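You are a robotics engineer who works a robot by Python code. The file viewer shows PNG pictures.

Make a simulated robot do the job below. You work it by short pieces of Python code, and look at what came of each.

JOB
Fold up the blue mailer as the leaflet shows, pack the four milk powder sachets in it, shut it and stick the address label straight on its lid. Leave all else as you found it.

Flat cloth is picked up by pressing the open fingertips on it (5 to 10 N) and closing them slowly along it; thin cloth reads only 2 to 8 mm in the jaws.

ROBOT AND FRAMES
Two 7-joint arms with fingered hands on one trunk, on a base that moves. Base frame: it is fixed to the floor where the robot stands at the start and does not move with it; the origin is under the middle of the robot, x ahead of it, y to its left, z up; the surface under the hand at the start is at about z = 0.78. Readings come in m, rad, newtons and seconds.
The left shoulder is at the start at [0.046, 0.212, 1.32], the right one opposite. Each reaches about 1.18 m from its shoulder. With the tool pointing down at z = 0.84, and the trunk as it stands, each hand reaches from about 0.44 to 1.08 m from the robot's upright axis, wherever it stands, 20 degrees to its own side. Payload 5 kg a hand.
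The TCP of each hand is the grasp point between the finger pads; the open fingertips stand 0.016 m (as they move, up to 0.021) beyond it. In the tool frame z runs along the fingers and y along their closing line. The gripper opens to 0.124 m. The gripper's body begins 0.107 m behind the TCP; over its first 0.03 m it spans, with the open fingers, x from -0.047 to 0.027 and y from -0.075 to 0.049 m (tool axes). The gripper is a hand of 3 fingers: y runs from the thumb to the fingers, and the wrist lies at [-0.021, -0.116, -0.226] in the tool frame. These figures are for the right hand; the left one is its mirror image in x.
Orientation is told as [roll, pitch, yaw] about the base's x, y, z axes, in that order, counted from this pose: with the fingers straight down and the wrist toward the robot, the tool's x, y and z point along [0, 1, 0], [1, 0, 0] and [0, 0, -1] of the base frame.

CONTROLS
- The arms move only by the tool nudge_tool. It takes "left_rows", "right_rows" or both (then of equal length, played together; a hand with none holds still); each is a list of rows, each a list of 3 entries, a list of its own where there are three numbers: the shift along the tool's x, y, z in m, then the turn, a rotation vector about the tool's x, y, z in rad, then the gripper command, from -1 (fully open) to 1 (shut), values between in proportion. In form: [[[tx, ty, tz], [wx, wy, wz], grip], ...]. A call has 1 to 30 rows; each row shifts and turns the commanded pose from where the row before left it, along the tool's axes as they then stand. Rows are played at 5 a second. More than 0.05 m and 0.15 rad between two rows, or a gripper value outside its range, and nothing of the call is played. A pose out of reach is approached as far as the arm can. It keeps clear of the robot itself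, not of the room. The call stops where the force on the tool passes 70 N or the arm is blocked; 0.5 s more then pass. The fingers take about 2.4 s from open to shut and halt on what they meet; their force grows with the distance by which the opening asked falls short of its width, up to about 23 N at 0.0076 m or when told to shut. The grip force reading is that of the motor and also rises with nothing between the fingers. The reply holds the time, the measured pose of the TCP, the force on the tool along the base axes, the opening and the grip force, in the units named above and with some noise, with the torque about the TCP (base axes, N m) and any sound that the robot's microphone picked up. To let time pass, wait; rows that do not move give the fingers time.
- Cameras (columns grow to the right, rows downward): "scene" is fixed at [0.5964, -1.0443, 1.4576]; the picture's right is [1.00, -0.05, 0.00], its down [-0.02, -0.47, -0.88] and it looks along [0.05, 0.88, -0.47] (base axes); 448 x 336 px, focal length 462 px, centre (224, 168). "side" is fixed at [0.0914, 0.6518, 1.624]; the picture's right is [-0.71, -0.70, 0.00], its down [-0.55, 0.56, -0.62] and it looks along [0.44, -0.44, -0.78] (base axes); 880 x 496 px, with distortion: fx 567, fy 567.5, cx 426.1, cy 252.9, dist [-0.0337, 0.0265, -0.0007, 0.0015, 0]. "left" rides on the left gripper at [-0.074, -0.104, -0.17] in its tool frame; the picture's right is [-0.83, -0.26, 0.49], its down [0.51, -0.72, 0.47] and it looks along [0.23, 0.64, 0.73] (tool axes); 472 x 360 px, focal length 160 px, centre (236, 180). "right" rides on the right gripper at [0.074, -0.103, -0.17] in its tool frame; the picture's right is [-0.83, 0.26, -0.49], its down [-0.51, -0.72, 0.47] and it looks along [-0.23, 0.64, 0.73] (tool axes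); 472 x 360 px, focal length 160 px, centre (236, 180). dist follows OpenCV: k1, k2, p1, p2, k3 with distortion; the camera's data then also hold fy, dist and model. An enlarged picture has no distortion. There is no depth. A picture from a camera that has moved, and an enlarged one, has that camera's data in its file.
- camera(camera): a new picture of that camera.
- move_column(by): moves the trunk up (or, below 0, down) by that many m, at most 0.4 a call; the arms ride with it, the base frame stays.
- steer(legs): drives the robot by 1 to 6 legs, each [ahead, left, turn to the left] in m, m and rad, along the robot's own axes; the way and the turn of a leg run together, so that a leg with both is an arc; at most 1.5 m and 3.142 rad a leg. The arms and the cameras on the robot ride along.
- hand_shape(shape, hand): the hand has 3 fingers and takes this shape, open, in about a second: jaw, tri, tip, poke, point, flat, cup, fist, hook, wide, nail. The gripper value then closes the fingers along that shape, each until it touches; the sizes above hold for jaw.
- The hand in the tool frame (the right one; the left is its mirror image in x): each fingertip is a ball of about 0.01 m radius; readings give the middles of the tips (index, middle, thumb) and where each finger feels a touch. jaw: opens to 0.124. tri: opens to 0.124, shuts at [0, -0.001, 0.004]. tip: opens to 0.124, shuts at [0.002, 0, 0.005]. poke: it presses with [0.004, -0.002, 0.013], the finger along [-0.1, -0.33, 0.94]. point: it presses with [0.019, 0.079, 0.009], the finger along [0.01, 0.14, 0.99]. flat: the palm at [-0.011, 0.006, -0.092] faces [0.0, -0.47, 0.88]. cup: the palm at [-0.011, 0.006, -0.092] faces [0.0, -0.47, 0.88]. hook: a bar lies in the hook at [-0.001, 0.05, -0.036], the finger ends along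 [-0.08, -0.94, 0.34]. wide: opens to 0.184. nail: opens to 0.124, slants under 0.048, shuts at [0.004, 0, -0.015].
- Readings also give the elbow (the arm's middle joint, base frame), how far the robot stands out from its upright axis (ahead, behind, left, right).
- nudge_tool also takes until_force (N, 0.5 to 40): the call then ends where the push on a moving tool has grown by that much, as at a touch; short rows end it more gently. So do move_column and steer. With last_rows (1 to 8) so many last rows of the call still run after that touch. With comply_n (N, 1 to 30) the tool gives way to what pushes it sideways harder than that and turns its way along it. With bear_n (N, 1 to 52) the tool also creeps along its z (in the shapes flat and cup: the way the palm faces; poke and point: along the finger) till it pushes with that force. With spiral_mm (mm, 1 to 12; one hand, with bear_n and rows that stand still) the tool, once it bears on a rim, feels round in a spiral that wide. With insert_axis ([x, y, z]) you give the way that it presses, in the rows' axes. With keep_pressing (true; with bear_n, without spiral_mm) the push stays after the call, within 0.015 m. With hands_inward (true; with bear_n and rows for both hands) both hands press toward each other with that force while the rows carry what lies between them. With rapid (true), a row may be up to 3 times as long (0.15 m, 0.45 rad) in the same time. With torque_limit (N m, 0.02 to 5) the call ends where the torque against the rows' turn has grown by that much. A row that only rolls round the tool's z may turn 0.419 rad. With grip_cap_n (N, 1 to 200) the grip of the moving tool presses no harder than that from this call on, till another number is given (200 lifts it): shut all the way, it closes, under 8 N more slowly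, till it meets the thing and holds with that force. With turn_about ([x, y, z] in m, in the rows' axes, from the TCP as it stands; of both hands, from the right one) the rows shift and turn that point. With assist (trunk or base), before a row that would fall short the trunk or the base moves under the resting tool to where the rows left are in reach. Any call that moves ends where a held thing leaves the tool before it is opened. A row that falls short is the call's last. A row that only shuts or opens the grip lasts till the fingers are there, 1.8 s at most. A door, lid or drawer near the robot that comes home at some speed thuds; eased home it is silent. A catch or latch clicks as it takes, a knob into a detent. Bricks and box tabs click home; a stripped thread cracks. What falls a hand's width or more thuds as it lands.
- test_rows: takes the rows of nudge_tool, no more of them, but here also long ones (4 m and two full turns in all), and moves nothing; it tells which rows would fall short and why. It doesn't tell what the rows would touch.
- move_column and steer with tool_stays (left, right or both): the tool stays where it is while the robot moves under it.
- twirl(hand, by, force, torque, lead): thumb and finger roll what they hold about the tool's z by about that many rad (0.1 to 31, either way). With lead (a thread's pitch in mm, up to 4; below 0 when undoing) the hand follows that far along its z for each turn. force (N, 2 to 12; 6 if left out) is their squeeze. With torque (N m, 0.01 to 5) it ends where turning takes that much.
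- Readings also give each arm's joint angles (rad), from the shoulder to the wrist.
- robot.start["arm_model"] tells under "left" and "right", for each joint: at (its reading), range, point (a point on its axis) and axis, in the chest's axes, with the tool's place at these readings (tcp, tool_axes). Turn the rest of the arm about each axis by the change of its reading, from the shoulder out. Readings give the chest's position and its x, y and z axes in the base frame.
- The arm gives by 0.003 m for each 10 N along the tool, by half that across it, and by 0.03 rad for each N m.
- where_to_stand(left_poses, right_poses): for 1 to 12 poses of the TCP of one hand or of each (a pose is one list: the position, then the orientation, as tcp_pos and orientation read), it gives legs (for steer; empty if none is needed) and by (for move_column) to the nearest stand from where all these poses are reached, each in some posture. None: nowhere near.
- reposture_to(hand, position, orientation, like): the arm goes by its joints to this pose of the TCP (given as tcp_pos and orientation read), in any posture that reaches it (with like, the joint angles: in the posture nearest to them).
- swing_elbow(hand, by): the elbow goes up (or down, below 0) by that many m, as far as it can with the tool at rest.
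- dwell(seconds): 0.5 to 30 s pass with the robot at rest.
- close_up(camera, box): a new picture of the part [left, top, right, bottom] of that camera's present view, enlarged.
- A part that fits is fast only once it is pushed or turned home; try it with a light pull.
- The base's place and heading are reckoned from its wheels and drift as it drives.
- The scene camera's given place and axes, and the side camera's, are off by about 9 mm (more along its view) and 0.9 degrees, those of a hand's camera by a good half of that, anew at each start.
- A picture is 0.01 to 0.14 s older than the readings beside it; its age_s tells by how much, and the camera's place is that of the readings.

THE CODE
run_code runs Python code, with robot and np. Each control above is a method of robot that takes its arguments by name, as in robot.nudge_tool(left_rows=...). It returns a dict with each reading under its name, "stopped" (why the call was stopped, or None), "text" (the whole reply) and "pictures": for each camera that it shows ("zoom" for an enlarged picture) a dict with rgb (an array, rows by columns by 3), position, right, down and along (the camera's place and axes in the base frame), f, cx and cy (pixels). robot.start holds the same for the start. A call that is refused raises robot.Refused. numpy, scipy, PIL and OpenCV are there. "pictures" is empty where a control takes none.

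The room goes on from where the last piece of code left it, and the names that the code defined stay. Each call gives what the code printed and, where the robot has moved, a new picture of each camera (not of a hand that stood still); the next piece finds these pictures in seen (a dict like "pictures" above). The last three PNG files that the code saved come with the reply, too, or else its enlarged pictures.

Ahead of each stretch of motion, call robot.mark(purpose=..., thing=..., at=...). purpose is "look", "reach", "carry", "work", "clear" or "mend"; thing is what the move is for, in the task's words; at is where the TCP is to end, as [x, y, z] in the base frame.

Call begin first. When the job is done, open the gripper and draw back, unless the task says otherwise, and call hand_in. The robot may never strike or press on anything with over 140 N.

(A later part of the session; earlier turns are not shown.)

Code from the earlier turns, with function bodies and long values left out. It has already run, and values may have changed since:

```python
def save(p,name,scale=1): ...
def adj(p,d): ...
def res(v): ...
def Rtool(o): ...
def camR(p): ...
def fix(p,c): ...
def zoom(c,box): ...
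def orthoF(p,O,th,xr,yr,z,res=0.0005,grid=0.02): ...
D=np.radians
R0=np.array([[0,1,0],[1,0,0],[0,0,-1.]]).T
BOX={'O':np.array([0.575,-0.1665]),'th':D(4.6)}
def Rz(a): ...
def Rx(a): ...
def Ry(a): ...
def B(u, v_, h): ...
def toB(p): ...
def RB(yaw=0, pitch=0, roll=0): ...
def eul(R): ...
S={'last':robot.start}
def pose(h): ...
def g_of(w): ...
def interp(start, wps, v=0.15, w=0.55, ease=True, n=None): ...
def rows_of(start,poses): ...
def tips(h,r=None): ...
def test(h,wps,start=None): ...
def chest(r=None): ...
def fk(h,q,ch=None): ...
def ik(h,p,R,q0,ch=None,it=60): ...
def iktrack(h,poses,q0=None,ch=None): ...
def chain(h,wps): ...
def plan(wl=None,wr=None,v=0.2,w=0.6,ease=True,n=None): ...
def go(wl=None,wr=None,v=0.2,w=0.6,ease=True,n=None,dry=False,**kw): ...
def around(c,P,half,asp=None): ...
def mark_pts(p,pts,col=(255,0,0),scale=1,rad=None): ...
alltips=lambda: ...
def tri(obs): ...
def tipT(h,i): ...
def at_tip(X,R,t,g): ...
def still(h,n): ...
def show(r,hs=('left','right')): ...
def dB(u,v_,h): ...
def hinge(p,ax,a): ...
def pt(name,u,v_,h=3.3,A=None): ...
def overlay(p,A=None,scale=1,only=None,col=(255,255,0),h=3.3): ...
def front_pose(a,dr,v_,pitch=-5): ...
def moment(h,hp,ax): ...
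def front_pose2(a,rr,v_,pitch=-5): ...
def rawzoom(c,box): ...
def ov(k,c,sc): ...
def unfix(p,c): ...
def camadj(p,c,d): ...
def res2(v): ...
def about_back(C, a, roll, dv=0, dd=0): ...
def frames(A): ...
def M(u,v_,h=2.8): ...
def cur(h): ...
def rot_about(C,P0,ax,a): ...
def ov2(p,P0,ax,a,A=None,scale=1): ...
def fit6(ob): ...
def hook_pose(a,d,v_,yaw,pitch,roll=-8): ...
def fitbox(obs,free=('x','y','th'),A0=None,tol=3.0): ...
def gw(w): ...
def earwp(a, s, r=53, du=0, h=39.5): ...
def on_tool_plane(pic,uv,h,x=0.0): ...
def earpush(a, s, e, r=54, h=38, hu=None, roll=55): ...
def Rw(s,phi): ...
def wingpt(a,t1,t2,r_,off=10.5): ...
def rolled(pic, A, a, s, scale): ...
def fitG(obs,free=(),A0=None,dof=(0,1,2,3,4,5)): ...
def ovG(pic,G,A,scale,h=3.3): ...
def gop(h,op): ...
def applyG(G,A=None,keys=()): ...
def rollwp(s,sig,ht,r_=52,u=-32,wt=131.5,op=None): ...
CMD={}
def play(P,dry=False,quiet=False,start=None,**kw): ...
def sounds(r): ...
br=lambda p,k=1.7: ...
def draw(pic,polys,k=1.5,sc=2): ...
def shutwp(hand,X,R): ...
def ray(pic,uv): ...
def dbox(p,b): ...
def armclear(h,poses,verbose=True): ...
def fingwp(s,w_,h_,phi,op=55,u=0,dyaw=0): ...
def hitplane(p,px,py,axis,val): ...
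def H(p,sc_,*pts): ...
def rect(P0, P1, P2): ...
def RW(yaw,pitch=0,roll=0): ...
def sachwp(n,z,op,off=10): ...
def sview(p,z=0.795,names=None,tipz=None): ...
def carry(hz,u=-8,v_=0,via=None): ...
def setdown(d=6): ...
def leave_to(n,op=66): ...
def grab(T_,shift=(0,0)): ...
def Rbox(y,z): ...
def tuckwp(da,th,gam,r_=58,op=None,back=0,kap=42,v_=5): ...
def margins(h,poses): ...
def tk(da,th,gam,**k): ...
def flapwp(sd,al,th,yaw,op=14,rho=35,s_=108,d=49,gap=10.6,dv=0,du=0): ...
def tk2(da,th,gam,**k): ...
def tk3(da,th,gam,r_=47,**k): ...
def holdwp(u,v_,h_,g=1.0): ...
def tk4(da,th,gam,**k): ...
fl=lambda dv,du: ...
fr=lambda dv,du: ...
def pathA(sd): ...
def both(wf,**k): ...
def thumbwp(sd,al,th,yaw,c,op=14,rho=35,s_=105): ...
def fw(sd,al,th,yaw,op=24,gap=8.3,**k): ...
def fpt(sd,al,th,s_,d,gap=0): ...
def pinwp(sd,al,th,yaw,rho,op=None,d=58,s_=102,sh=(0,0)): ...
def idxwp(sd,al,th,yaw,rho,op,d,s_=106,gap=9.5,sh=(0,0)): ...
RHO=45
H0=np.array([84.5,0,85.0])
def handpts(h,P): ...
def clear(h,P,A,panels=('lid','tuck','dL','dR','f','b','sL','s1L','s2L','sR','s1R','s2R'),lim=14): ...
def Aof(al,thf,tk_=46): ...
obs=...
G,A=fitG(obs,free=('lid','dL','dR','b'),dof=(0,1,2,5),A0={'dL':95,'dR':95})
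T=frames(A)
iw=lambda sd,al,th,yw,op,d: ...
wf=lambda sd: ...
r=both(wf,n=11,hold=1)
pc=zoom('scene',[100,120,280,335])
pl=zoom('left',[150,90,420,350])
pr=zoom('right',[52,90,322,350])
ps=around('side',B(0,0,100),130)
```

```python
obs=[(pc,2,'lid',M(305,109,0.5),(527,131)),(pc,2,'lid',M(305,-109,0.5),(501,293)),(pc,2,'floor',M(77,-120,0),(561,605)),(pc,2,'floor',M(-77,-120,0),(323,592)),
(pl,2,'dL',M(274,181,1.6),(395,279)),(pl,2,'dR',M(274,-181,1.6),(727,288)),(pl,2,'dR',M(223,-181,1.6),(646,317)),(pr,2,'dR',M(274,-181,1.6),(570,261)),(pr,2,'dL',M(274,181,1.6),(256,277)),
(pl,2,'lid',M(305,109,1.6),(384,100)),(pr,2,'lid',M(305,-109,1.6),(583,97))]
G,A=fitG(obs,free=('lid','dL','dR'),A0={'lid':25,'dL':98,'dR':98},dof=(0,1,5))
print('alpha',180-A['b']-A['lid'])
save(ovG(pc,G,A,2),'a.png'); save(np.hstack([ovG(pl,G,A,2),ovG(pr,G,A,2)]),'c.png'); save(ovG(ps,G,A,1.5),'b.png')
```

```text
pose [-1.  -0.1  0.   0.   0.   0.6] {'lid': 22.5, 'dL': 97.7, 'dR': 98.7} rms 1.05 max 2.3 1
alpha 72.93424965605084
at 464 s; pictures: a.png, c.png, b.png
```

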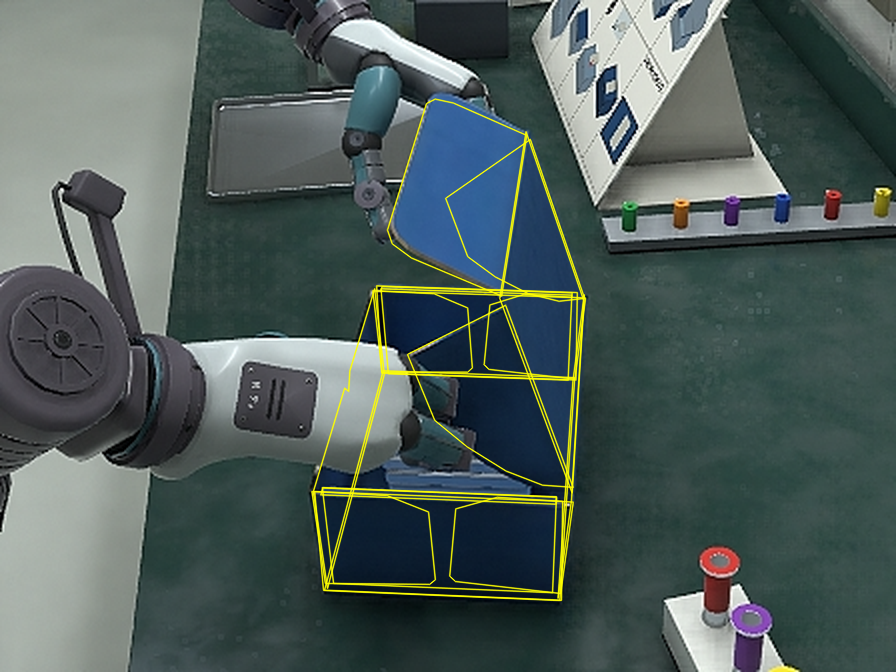

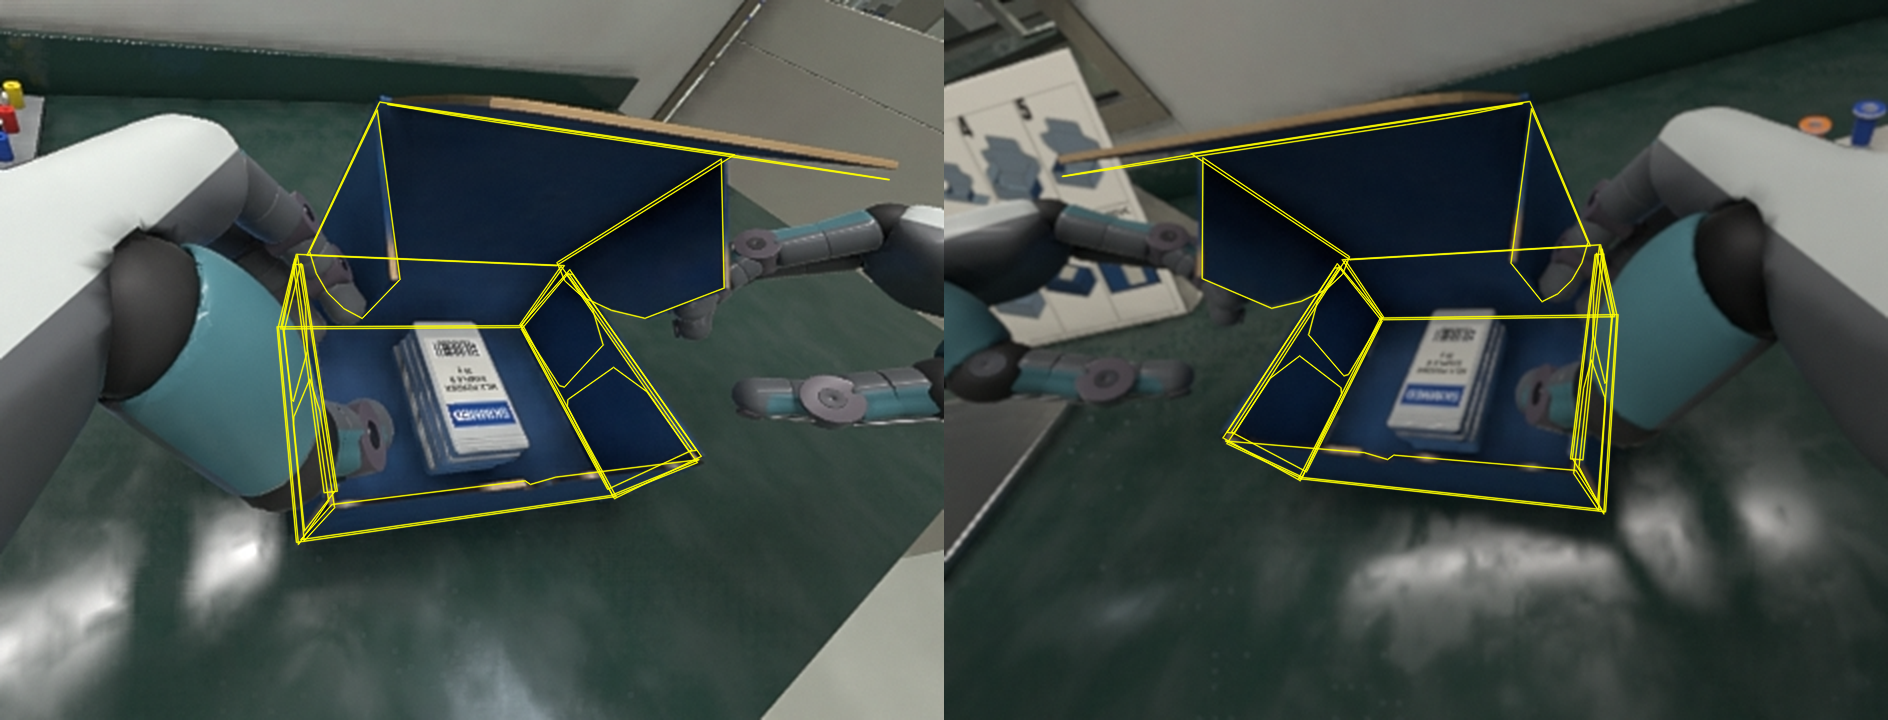

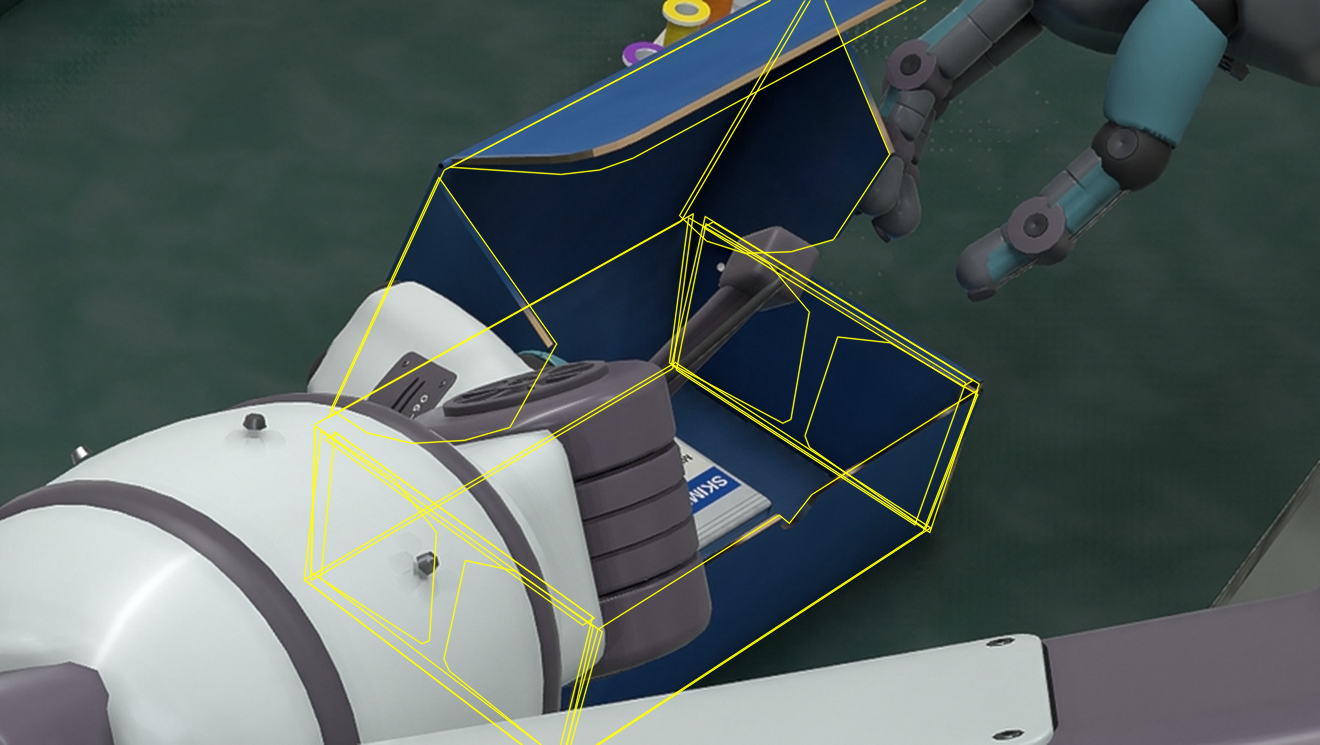

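```python
applyG(G)
def RH(sd,yaw,rho,pit=0):
    return Rz(BOX['th'])@Ry(D(-pit))@Rz(D(sd*yaw))@Rx(D(-sd*rho))@R0
def thwp(sd,al,th,yaw,rho,op,d=54,s_=100,gap=12.2,pit=0,sh=(0,0)):
    R=RH(sd,yaw,rho,pit); X=fpt(sd,al,th,s_,d,gap)+np.r_[sh,0]
    return (B(*X)-R@np.array([0,-(op/2+11.4),3.5])/1000,R,g_of(op/1000))
def lidco(X,al):
    l=np.array([-np.cos(D(al)),0,np.sin(D(al))]); m=np.array([-np.sin(D(al)),0,-np.cos(D(al))]); x=np.asarray(X)-H0
    return np.array([x@l,x@m,X[1]]).round(1)
def balls(h,P):
    p,R,g=P; op=(1-g)*62; sx=1 if h=='left' else -1
    return [toB(p+R@np.array(t)/1000) for t in([-8.5*sx,op/2+9.4,4.8],[16*sx,op/2+9.9,5],[0,-(op/2+11.4),3.5])]
def W1(sd): return [idxwp(sd,75,78,2,43,36,68,s_=86,gap=12),idxwp(sd,79,54,-6,39,40,62,s_=92,gap=14),thwp(sd,80,52,-17,34,52,d=74,s_=97,gap=14),thwp(sd,80,54,-25,30,60,d=54,s_=100,gap=14)]
def W2(sd): return [thwp(sd,80,75,-25,30,58),thwp(sd,78,97,-25,30,56),thwp(sd,65,97,-25,30,48,d=50,pit=8),thwp(sd,52,95,-25,30,46,d=45,s_=104,pit=16),thwp(sd,38,92,-25,30,42,d=36,s_=110,pit=22)]
for h,sd in(('left',1),('right',-1)):
    W=W1(sd)+W2(sd); print(h)
    P=interp(CMD[h],W,0.06,0.45)
    margins(h,P[::4]); armclear(h,P[::4])
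    for w,(al,th) in zip(W,[(75,78),(79,62),(80,62),(80,62),(80,75),(78,97),(65,97),(52,95),(38,92)]):
        print(al,th,[lidco(b,al) for b in balls(h,w)],clear(h,w,Aof(al,th),lim=8))
```

```text
left
   [-35. 124. 142.] q [ 1.38  0.71 -1.84  2.08  0.06 -0.73  2.33] min margin 0.43 3 err 0.0002 elbow [0.37 0.5  1.21] wrist [0.44 0.08 1.07]
   [-16. 161. 158.] q [ 1.55  0.75 -1.94  2.05  0.23 -0.55  2.18] min margin 0.47 3 err 0.0002 elbow [0.38 0.51 1.27] wrist [0.48 0.12 1.09]
   [ 24. 168. 170.] q [ 1.75  0.67 -2.11  1.92  0.44 -0.35  2.  ] min margin 0.46 2 err 0.0 elbow [0.41 0.48 1.34] wrist [0.55 0.12 1.12]
   [ 65. 148. 178.] q [ 1.94  0.47 -2.32  1.76  0.62 -0.12  1.89] min margin 0.25 2 err 0.0 elbow [0.46 0.41 1.42] wrist [0.61 0.1  1.14]
   [ 52. 108. 177.] q [ 1.95  0.39 -2.33  1.76  0.63 -0.13  1.88] min margin 0.24 2 err 0.0 elbow [0.47 0.37 1.42] wrist [0.6  0.05 1.14]
   [ 19. 104. 155.] q [ 1.65  0.57 -2.02  1.91  0.28 -0.44  1.78] min margin 0.55 2 err 0.0 elbow [0.44 0.44 1.3 ] wrist [0.53 0.06 1.1 ]
{'trough': 183, 'disp': 260, 'tray': 218} elbow [0.44 0.44 1.3 ] wrist [0.53 0.06 1.1 ] q [ 1.65  0.57 -2.02  1.91  0.28 -0.44  1.78] err 0.0002
75 78 [array([ 86. ,  64. , 135.4]), array([ 69.8,  68.5, 153.2]), array([ 96.1, 120.3, 140.5])] {'index-dL': 1}
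79 62 [array([ 92. ,  41.9, 157.3]), array([ 76.2,  42.5, 176. ]), array([ 99.1, 101.4, 171. ])] {}
80 62 [array([ 88.9, -17.3, 137.4]), array([ 74.2, -21.1, 156.5]), array([ 97. ,  49.7, 166.1])] {}
80 62 [array([ 90.9, -33.9, 111.2]), array([ 77.1, -40.9, 130.1]), array([100. ,  35.5, 152.6])] {}
80 75 [array([ 91.3, -18.5,  94.7]), array([ 77.4, -25.6, 113.6]), array([100. ,  49. , 135.3])] {'index-lid': 7, 'thumb-dL': -1}
78 97 [array([ 89.3, -10.3,  75.3]), array([ 75.2, -16.9,  94.2]), array([100. ,  55.1, 115. ])] {'index-lid': -1, 'middle-lid': 5, 'thumb-dL': -1}
65 97 [array([85.7, -6.2, 79.2]), array([ 71.1, -11.5,  98.1]), array([100. ,  51.1, 115.5])] {'index-lid': -5, 'middle-lid': 0, 'middle-dL': 6, 'thumb-dL': -1}
52 95 [array([85.5, -8.3, 82.2]), array([ 70.5, -12.3, 101.2]), array([104. ,  45.9, 117.7])] {'index-lid': -3, 'middle-lid': 1, 'middle-dL': 5, 'thumb-dL': -1}
38 92 [array([ 85.9, -11.5,  86.6]), array([ 70.5, -13.4, 105.6]), array([110. ,  36.4, 120.4])] {'index-lid': 0, 'middle-lid': 2, 'middle-dL': 4, 'thumb-dL': -1}
right
   [ -37. -123.  142.] q [ 0.39  1.48 -0.85  2.05  0.38 -0.11  1.84] min margin 0.46 3 err 0.0001 elbow [ 0.06 -0.69  1.3 ] wrist [ 0.38 -0.49  1.07]
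   [ -17. -161.  158.] q [ 1.17  1.52 -1.58  1.95  2.09 -0.16  0.09] min margin 0.56 3 err 0.0001 elbow [ 0.07 -0.69  1.33] wrist [ 0.41 -0.53  1.09]
   [  22. -166.  170.] q [ 1.22  1.45 -1.51  1.83  2.14 -0.37 -0.07] min margin 0.69 3 err 0.0002 elbow [ 0.1  -0.68  1.32] wrist [ 0.48 -0.55  1.12]
   [  65. -149.  178.] q [ 1.28  1.33 -1.47  1.7   2.09 -0.56 -0.15] min margin 0.77 4 err 0.0001 elbow [ 0.15 -0.67  1.3 ] wrist [ 0.55 -0.54  1.14]
   [  52. -108.  177.] q [ 1.31  1.3  -1.51  1.77  1.97 -0.56 -0.07] min margin 0.75 3 err 0.0 elbow [ 0.17 -0.66  1.29] wrist [ 0.55 -0.5   1.14]
   [  19. -104.  155.] q [ 1.2   1.38 -1.52  1.91  1.92 -0.25 -0.2 ] min margin 0.6 3 err 0.0 elbow [ 0.13 -0.67  1.3 ] wrist [ 0.48 -0.48  1.1 ]
{'trough': 808, 'disp': 877, 'tray': 594} elbow [ 0.13 -0.67  1.3 ] wrist [ 0.48 -0.48  1.1 ] q [ 1.2   1.38 -1.52  1.91  1.92 -0.25 -0.2 ] err 0.0002
75 78 [array([  86. ,   64. , -135.4]), array([  69.8,   68.5, -153.2]), array([  96.1,  120.3, -140.5])] {'index-dR': 1}
79 62 [array([  92. ,   41.9, -157.3]), array([  76.2,   42.5, -176. ]), array([  99.1,  101.4, -171. ])] {}
80 62 [array([  88.9,  -17.3, -137.4]), array([  74.2,  -21.1, -156.5]), array([  97. ,   49.7, -166.1])] {}
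80 62 [array([  90.9,  -33.9, -111.2]), array([  77.1,  -40.9, -130.1]), array([ 100. ,   35.5, -152.6])] {}
80 75 [array([ 91.3, -18.5, -94.7]), array([  77.4,  -25.6, -113.6]), array([ 100. ,   49. , -135.3])] {'index-lid': 7, 'thumb-dR': -1}
78 97 [array([ 89.3, -10.3, -75.3]), array([ 75.2, -16.9, -94.2]), array([ 100. ,   55.1, -115. ])] {'index-lid': -1, 'middle-lid': 5, 'thumb-dR': -1}
65 97 [array([ 85.7,  -6.2, -79.2]), array([ 71.1, -11.5, -98.1]), array([ 100. ,   51.1, -115.5])] {'index-lid': -5, 'middle-lid': 0, 'middle-dR': 6, 'thumb-dR': -1}
52 95 [array([ 85.5,  -8.3, -82.2]), array([  70.5,  -12.3, -101.2]), array([ 104. ,   45.9, -117.7])] {'index-lid': -3, 'middle-lid': 1, 'middle-dR': 5, 'thumb-dR': -1}
38 92 [array([ 85.9, -11.5, -86.6]), array([  70.5,  -13.4, -105.6]), array([ 110. ,   36.4, -120.4])] {'index-lid': 0, 'middle-lid': 2, 'middle-dR': 4, 'thumb-dR': -1}
at 464 s; pictures: none, as the robot has not moved
```

```python
print(np.round(S['last']['right_joints'] if 'right_joints' in S['last'] else [0],2),[k for k in S['last'] if 'joint' in k])
st={h:CMD[h] for h in('left','right')}
P={h:interp(st[h],W1(sd),n=13) for h,sd in(('left',1),('right',-1))}
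t=robot.test_rows(**{h+'_rows':rows_of(st[h],P[h]) for h in P}); print(t['text'][:600])
```

```text
[0] ['left_joint angles', 'right_joint angles', "left joints allow a turn about the tool's z of", "right joints allow a turn about the tool's z of"]
every row is in reach
left fingertips at the last pose, as now bent (base frame): [[0.674, -0.113, 0.961], [0.685, -0.097, 0.949], [0.63, -0.078, 0.958]]
right fingertips at the last pose, as now bent (base frame): [[0.654, -0.344, 0.96], [0.66, -0.365, 0.949], [0.601, -0.37, 0.957]]
at 464 s; pictures: scene, side
```

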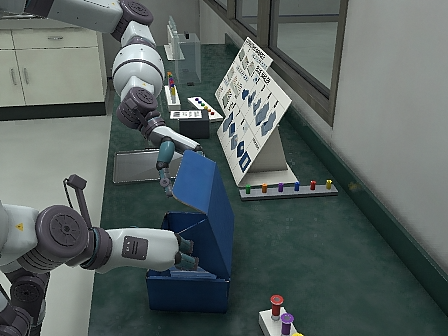

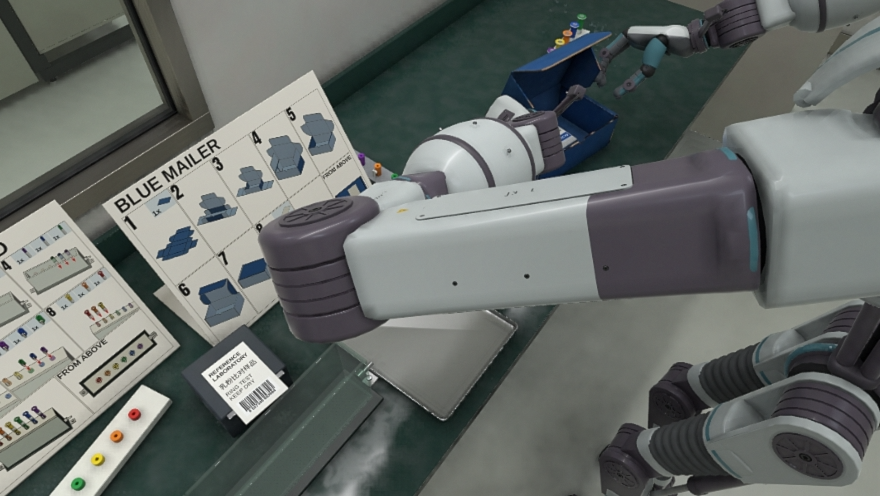

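```python
robot.mark(purpose='mend',thing='lid and dust flaps of the blue mailer',at=W1(1)[-1][0].tolist())
r=play(P,start=st)
print(np.round(r['left_joint angles'],2),np.round(r['right_joint angles'],2))
pc=zoom('scene',[100,120,280,335]); pl=zoom('left',[120,90,390,350]); pr=zoom('right',[82,90,352,350])
save(br(pc,1.3),'a.png',2)
save(np.hstack([br(pl,1.3),br(pr,1.3)]),'c.png',2)
```

```text
t 467.8 stopped: None
  left box [ 68.4 136.7 179. ] ori [-29.9  -0.3 -30.7] F(box) [-0.6 -0.3 -0.2] w 0.0584 gf 0.0 idx [100.1 111.1 178.7] thumb [ 31.4 152.4 176. ]
  right box [  69.9 -136.8  180.6] ori [30.  -0.2 19.5] F(box) [-0.   0.5  0.2] w 0.0588 gf 0.0 idx [ 100.7 -111.9  181.1] thumb [  32.7 -152.2  177.3]
[ 1.98  0.4  -2.38  1.72  0.59 -0.06  1.92] [ 1.13  1.28 -1.27  1.68  2.   -0.65 -0.14]
at 468 s; pictures: scene, right, left, side, a.png, c.png
```

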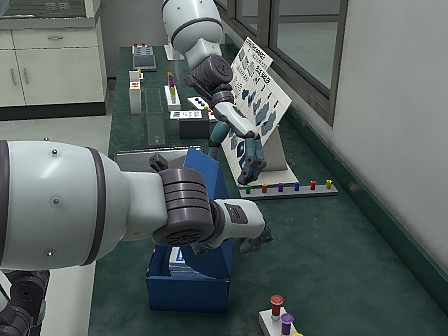

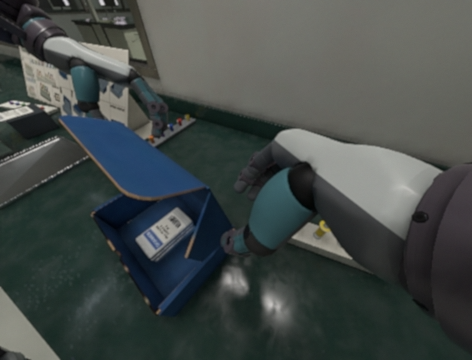

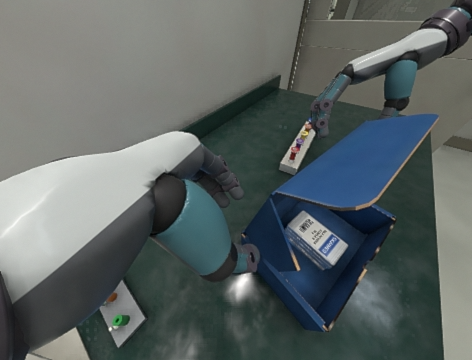

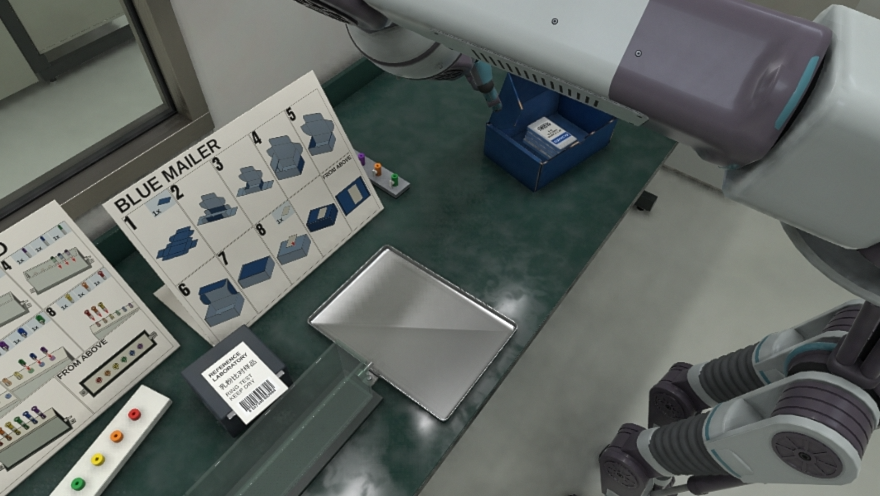

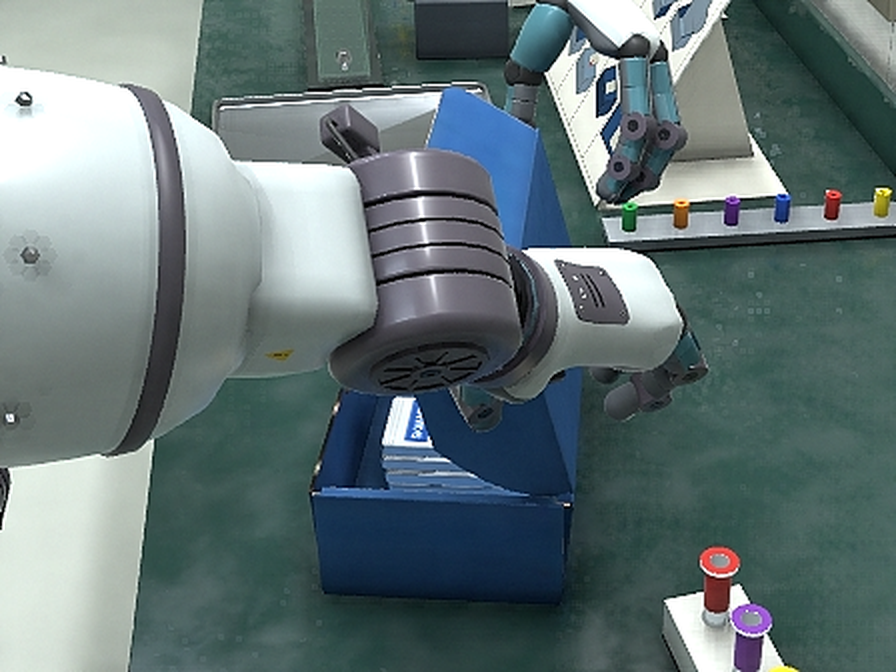

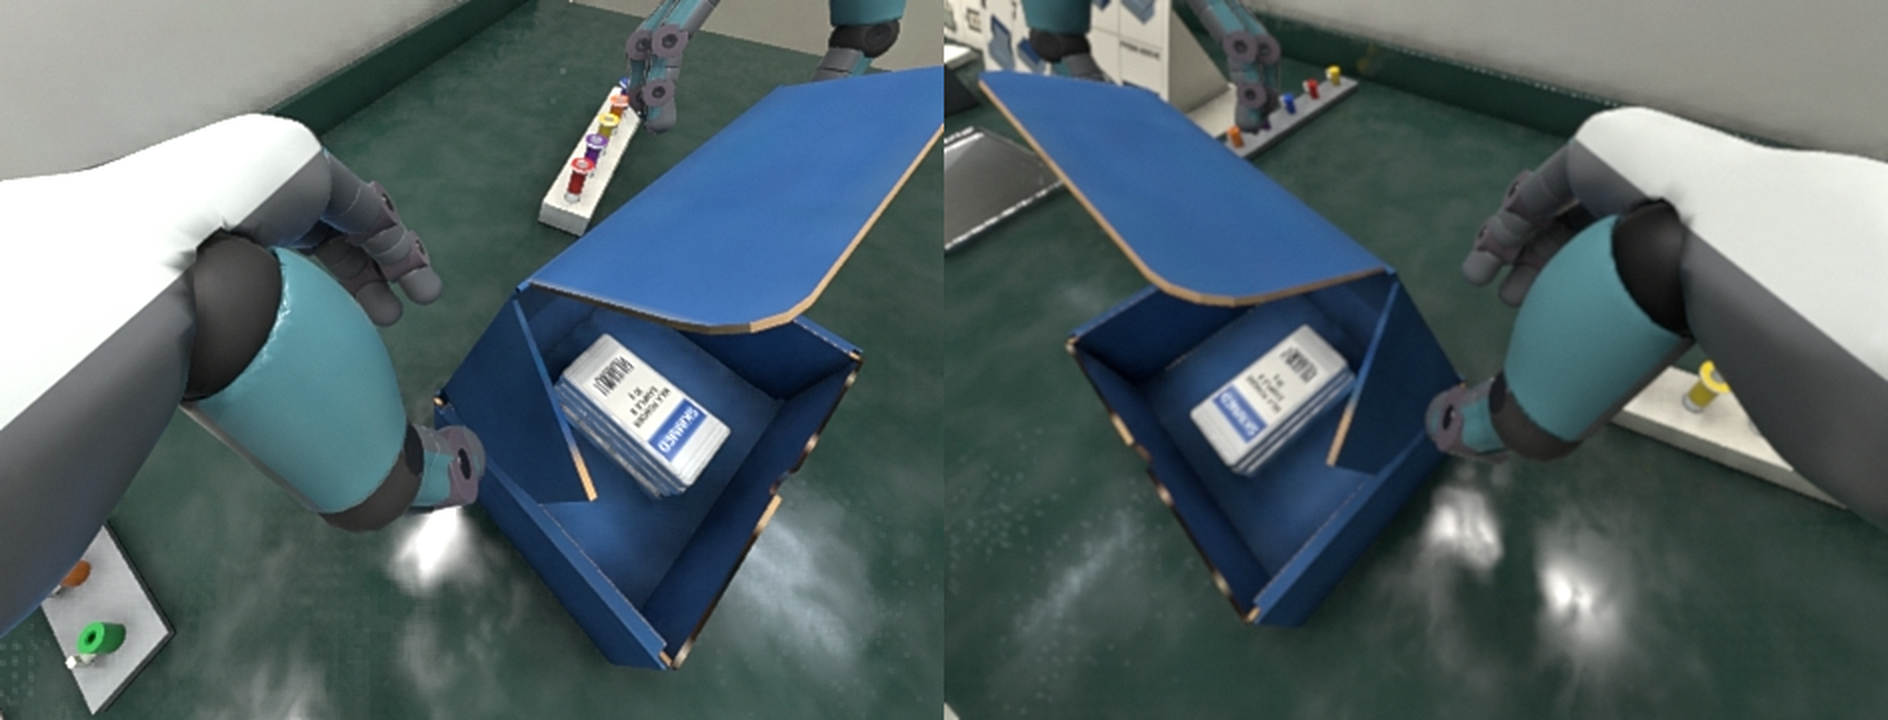

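```python
obs=[(pc,2,'lid',M(305,109,0.5),(537,128)),(pc,2,'floor',M(77,-120,0),(561,605)),(pc,2,'floor',M(-77,-120,0),(323,592)),
(pl,2,'dL',M(274,181,1.6),(594,498)),(pl,2,'dL',M(223,181,1.6),(541,504)),(pr,2,'dR',M(274,-181,1.6),(1332-944,464)),(pr,2,'dR',M(223,-181,1.6),(1370-944,474)),
(pl,2,'lid',M(305,109,0.5),(520,287)),(pr,2,'lid',M(305,-109,0.5),(1394-944,270)),(pl,2,'lid',M(305,-109,0),(778,88)),(pr,2,'lid',M(305,109,0),(1160-944,97)),
(pl,2,'f',M(-156,117,1.6),(672,667)),(pl,2,'f',M(-156,-117,1.6),(859,360)),(pr,2,'f',M(-156,-117,1.6),(1251-944,620)),(pr,2,'f',M(-156,117,1.6),(1070-944,346)),
(pl,2,'tuck',M(380,87,1.6),(805,305)),(pr,2,'tuck',M(380,-87,1.6),(1155-944,277))]
G,A=fitG(obs,free=('lid','dL','dR','tuck'),A0={'lid':20,'dL':85,'dR':85},dof=(0,1,5))
print('alpha',180-A['b']-A['lid'])
save(ovG(pc,G,A,2),'a.png'); save(np.hstack([ovG(pl,G,A,2),ovG(pr,G,A,2)]),'c.png')
z1=around('left',B(70,112,90),28); z2=around('right',B(70,-112,90),28)
save(np.hstack([br(z1,2.2),br(z2,2.2)]),'b.png',1.8)
```

```text
pose [ 1.4 -0.3  0.   0.   0.   0.2] {'lid': 20.2, 'dL': 76.7, 'dR': 74.6, 'tuck': 43.2} rms 2.49 max 9.8 10
alpha 75.25741549493041
at 468 s; pictures: a.png, c.png, b.png
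```

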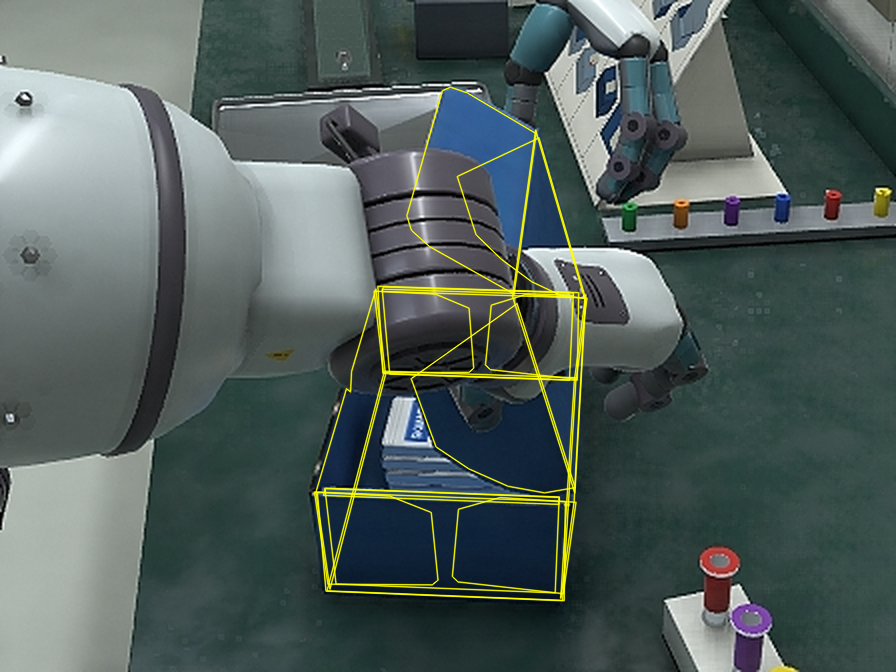

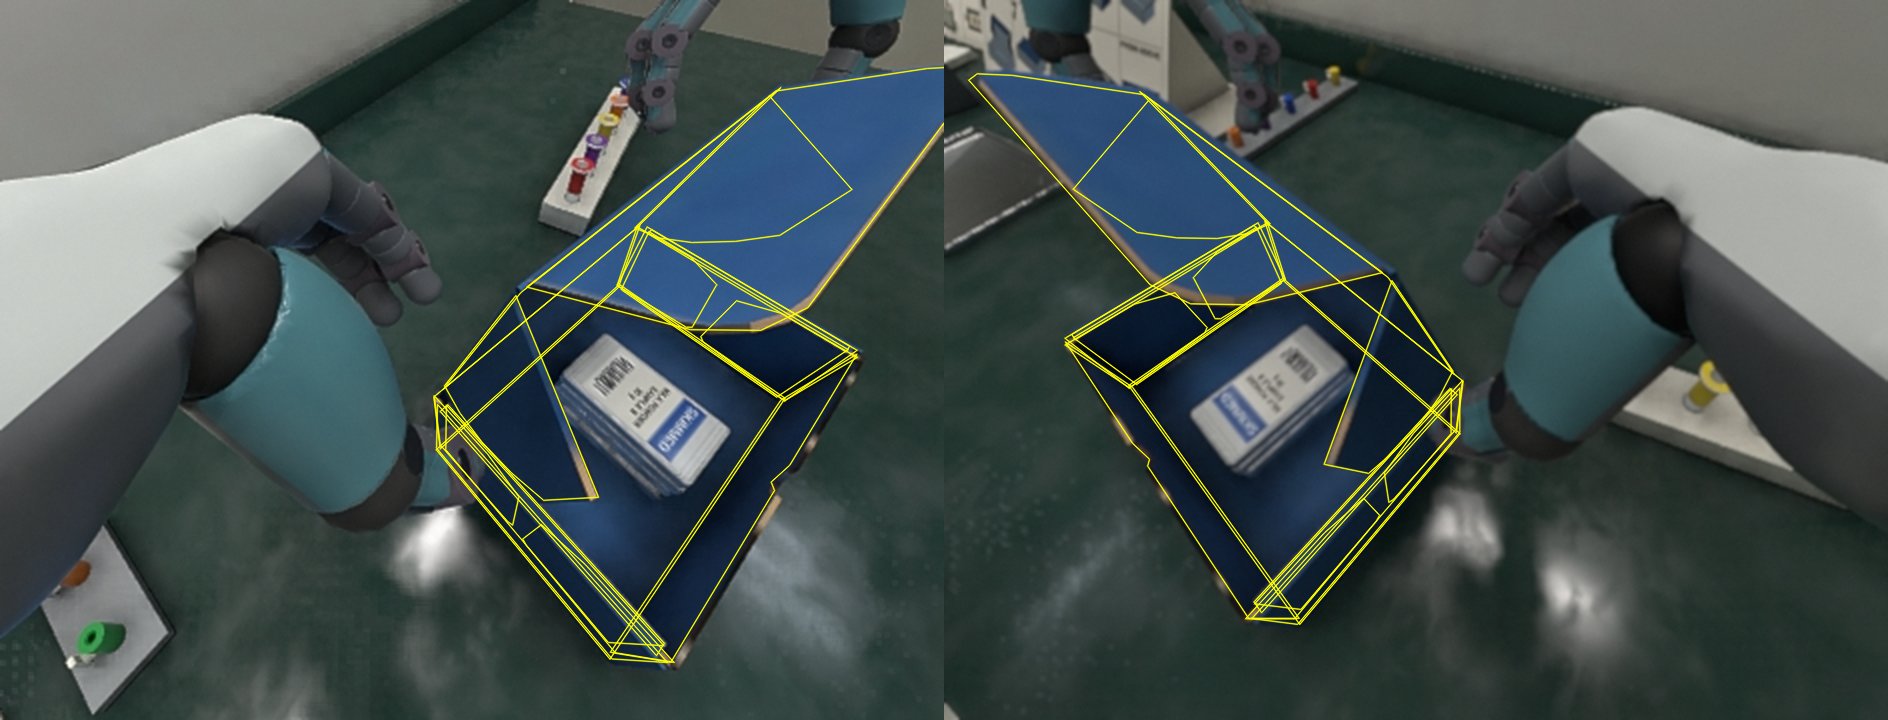

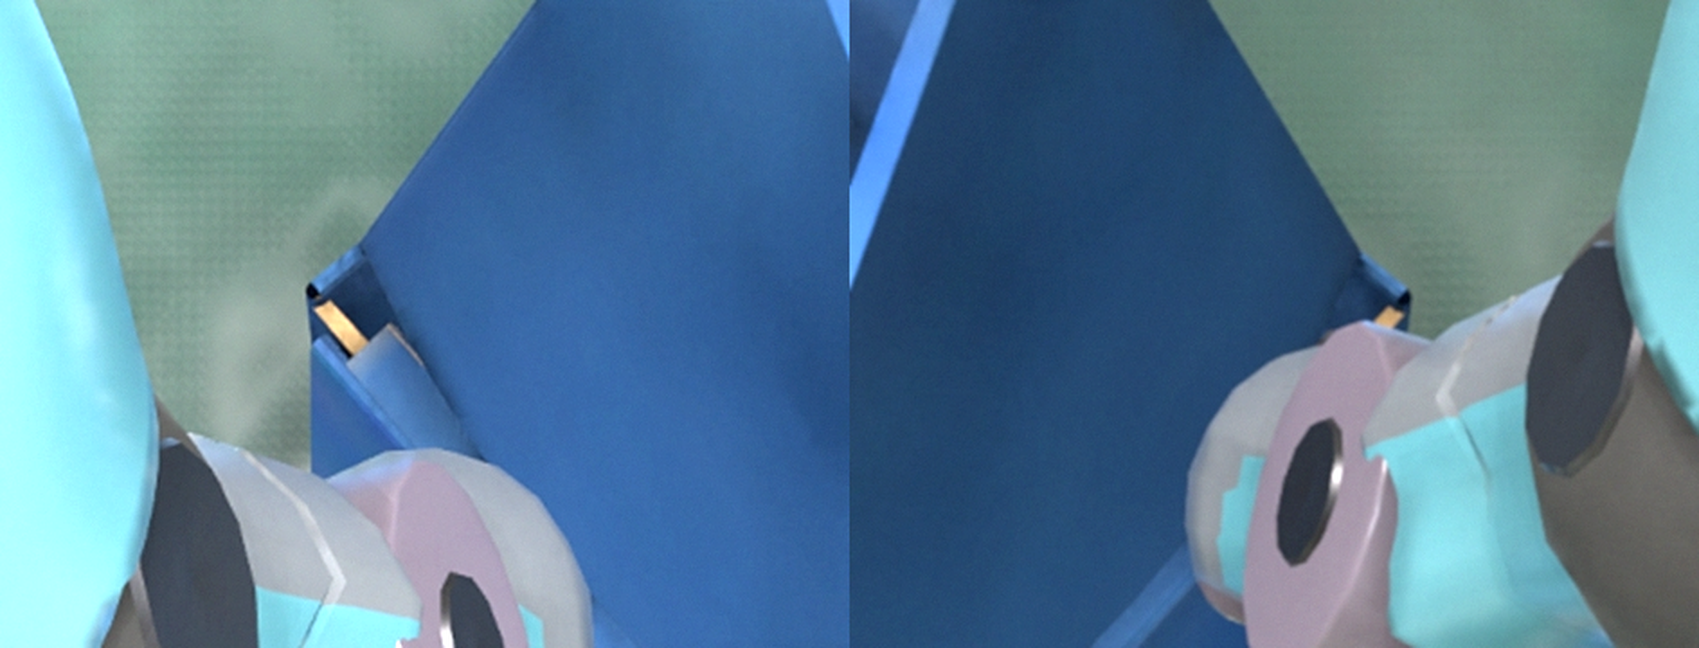

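```python
def cwp(sd,al,th,pit,op=60,si=88,yaw=-25,rho=30,di=-10.2,gap=12.2):
    h='left' if sd>0 else 'right'
    f=lambda x:(lidco(balls(h,thwp(sd,al,th,yaw,rho,op,d=x[0],s_=x[1],pit=pit,gap=gap))[0],al)[:2]-[si,di])
    x=np.array([55.,100.])
    for _ in range(8):
        e=f(x); x=x-np.array([e[1],e[0]])
    return thwp(sd,al,th,yaw,rho,op,d=x[0],s_=x[1],pit=pit,gap=gap)
stg=[(75.5,80,0,-14),(75,96,0,-10.5),(66,97,5,-10.2),(56,96,11,-10.2),(46,93,18,-10.2),(35,90,25,-10.2)]
W2=lambda sd:[cwp(sd,al,th,pit,di=di) for al,th,pit,di in stg]
for w,(al,th,*_) in zip(W2(1),stg): print(al,th,[lidco(b,al) for b in balls('left',w)],balls('left',w)[2].round(0),clear('left',w,Aof(al,th,43),lim=8))
st={h:CMD[h] for h in('left','right')}
P={h:interp(st[h],W2(sd),n=22) for h,sd in(('left',1),('right',-1))}
for h in P: margins(h,P[h][::4]+[P[h][-1]])
```

```text
75.5 80 [array([ 88. , -14. ,  90.1]), array([ 73.7, -20. , 109. ]), array([102.5,  54.4, 131.5])] [  6. 131. 171.] {'index-lid': 3, 'thumb-dL': -1}
75 96 [array([ 88. , -10.5,  74.3]), array([ 73.6, -16.4,  93.2]), array([103.1,  57.8, 115.7])] [  2. 116. 170.] {'index-lid': -1, 'middle-lid': 5, 'thumb-dL': -1}
66 97 [array([ 88. , -10.2,  73.4]), array([ 73.2, -15. ,  92.3]), array([107.8,  56.9, 114.8])] [-11. 115. 160.] {'index-lid': -1, 'middle-lid': 4, 'thumb-dL': -1}
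56 96 [array([ 88. , -10.2,  74.5]), array([ 72.9, -14. ,  93.5]), array([112.4,  55.3, 116. ])] [-24. 116. 147.] {'index-lid': -1, 'middle-lid': 3, 'thumb-dL': -1}
46 93 [array([ 88. , -10.2,  77.5]), array([ 72.7, -13.2,  96.4]), array([115.8,  54. , 118.9])] [-35. 119. 131.] {'index-lid': -1, 'middle-lid': 2, 'thumb-dL': -1}
35 90 [array([ 88. , -10.2,  80.3]), array([ 72.5, -12.2,  99.2]), array([120.2,  51.8, 121.7])] [-44. 122. 112.] {'index-lid': -1, 'middle-lid': 1, 'middle-dL': 6, 'thumb-dL': -1}
   [ 67. 135. 180.] q [ 1.98  0.39 -2.39  1.72  0.6  -0.05  1.93] min margin 0.18 2 err 0.0 elbow [0.46 0.37 1.44] wrist [0.62 0.08 1.14]
   [ 44. 115. 174.] q [ 1.94  0.4  -2.33  1.77  0.58 -0.14  1.92] min margin 0.24 2 err 0.0 elbow [0.47 0.38 1.42] wrist [0.6  0.06 1.14]
   [ 30.  99. 169.] q [ 1.85  0.45 -2.22  1.83  0.49 -0.26  1.89] min margin 0.35 2 err 0.0 elbow [0.46 0.39 1.38] wrist [0.57 0.05 1.13]
   [ 13. 100. 158.] q [ 1.71  0.54 -2.08  1.9   0.29 -0.41  1.85] min margin 0.48 2 err 0.0002 elbow [0.44 0.43 1.33] wrist [0.53 0.05 1.11]
   [  1. 103. 146.] q [ 1.58  0.59 -1.99  1.95  0.09 -0.51  1.84] min margin 0.56 3 err 0.0001 elbow [0.42 0.45 1.28] wrist [0.5  0.06 1.09]
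   [ -9. 106. 132.] q [ 1.46  0.63 -1.92  1.98 -0.11 -0.57  1.83] min margin 0.53 3 err 0.0 elbow [0.4  0.47 1.23] wrist [0.47 0.06 1.06]
   [-10. 106. 130.] q [ 1.45  0.63 -1.92  1.99 -0.13 -0.57  1.83] min margin 0.53 3 err 0.0 elbow [0.4  0.47 1.23] wrist [0.47 0.07 1.06]
   [  67. -135.  180.] q [ 1.13  1.29 -1.28  1.69  1.99 -0.65 -0.13] min margin 0.82 3 err 0.0 elbow [ 0.16 -0.66  1.27] wrist [ 0.56 -0.52  1.14]
   [  44. -115.  174.] q [ 1.13  1.31 -1.3   1.77  1.93 -0.6  -0.06] min margin 0.74 3 err 0.0 elbow [ 0.15 -0.66  1.28] wrist [ 0.54 -0.5   1.14]
   [ 30. -99. 169.] q [ 1.11  1.33 -1.32  1.84  1.85 -0.49 -0.02] min margin 0.67 3 err 0.0 elbow [ 0.14 -0.67  1.28] wrist [ 0.52 -0.48  1.13]
   [  13. -100.  158.] q [ 1.04  1.37 -1.33  1.91  1.82 -0.32 -0.09] min margin 0.6 3 err 0.0 elbow [ 0.12 -0.67  1.29] wrist [ 0.48 -0.48  1.11]
   [   1. -103.  146.] q [ 0.96  1.41 -1.33  1.95  1.88 -0.16 -0.26] min margin 0.56 3 err 0.0001 elbow [ 0.1  -0.68  1.29] wrist [ 0.44 -0.48  1.09]
   [  -9. -106.  132.] q [ 0.54  1.39 -0.95  1.97  2.09 -0.07 -0.61] min margin 0.54 3 err 0.0001 elbow [ 0.08 -0.68  1.27] wrist [ 0.42 -0.48  1.06]
   [ -10. -106.  130.] q [ 0.49  1.39 -0.89  1.97  2.11 -0.07 -0.65] min margin 0.54 3 err 0.0001 elbow [ 0.07 -0.68  1.26] wrist [ 0.41 -0.48  1.06]
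at 468 s; pictures: none, as the robot has not moved
```

```python
stg=[(75.5,80,0,-14),(75,96,0,-10.5),(66,97,4,-10.2),(56,96,9,-10.2),(46,93,13,-10.2),(35,90,17,-10.2)]
W2=lambda sd:[cwp(sd,al,th,pit,di=di,si=85) for al,th,pit,di in stg]
print([balls('left',w)[2].round(0) for w in W2(1)],lidco(balls('left',W2(1)[-1])[2],35))
robot.mark(purpose='work',thing='lid and dust flaps of the blue mailer',at=W2(1)[-1][0].tolist())
r=both(W2,n=22,until_force=9)
def look():
    global pc,pl,pr,ps
    pc=zoom('scene',[100,120,280,335]); pl=around('left',B(0,0,100),130); pr=around('right',B(0,0,100),130); ps=around('side',B(0,0,90),130)
    save(br(pc,1.3),'a.png',2); save(br(ps,1.3),'b.png',1.5)
    save(np.hstack([br(pl,1.3),br(pr,1.3)]),'c.png',2)
look()
```

```text
[array([  7., 131., 168.]), array([  3., 116., 167.]), array([-10., 115., 159.]), array([-23., 116., 147.]), array([-35., 119., 134.]), array([-45., 122., 119.])] [125.5  46.8 121.7]
t 473.3 stopped: None
  left box [-10.3 103.7 132.6] ori [-22.7 -15.8 -31.7] F(box) [0.1 1.  0.7] w 0.0599 gf 0.2 idx [ 19.5  78.4 142.7] thumb [-44.8 119.5 118.8]
    touch [[14.4, 78.5, 136.9], None, [-44.5, 109.2, 118.0]]
  right box [ -10.5 -105.   132.9] ori [ 22.5 -15.7  20.5] F(box) [ 1.1 -0.2  2.1] w 0.06 gf 0.1 idx [ 21.  -79.9 142.2] thumb [ -47.2 -121.8  118.9]
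    touch [[14.5, -79.7, 136.2], None, [-45.4, -109.7, 118.4]]
at 473 s; pictures: scene, right, left, side, a.png, b.png, c.png
```

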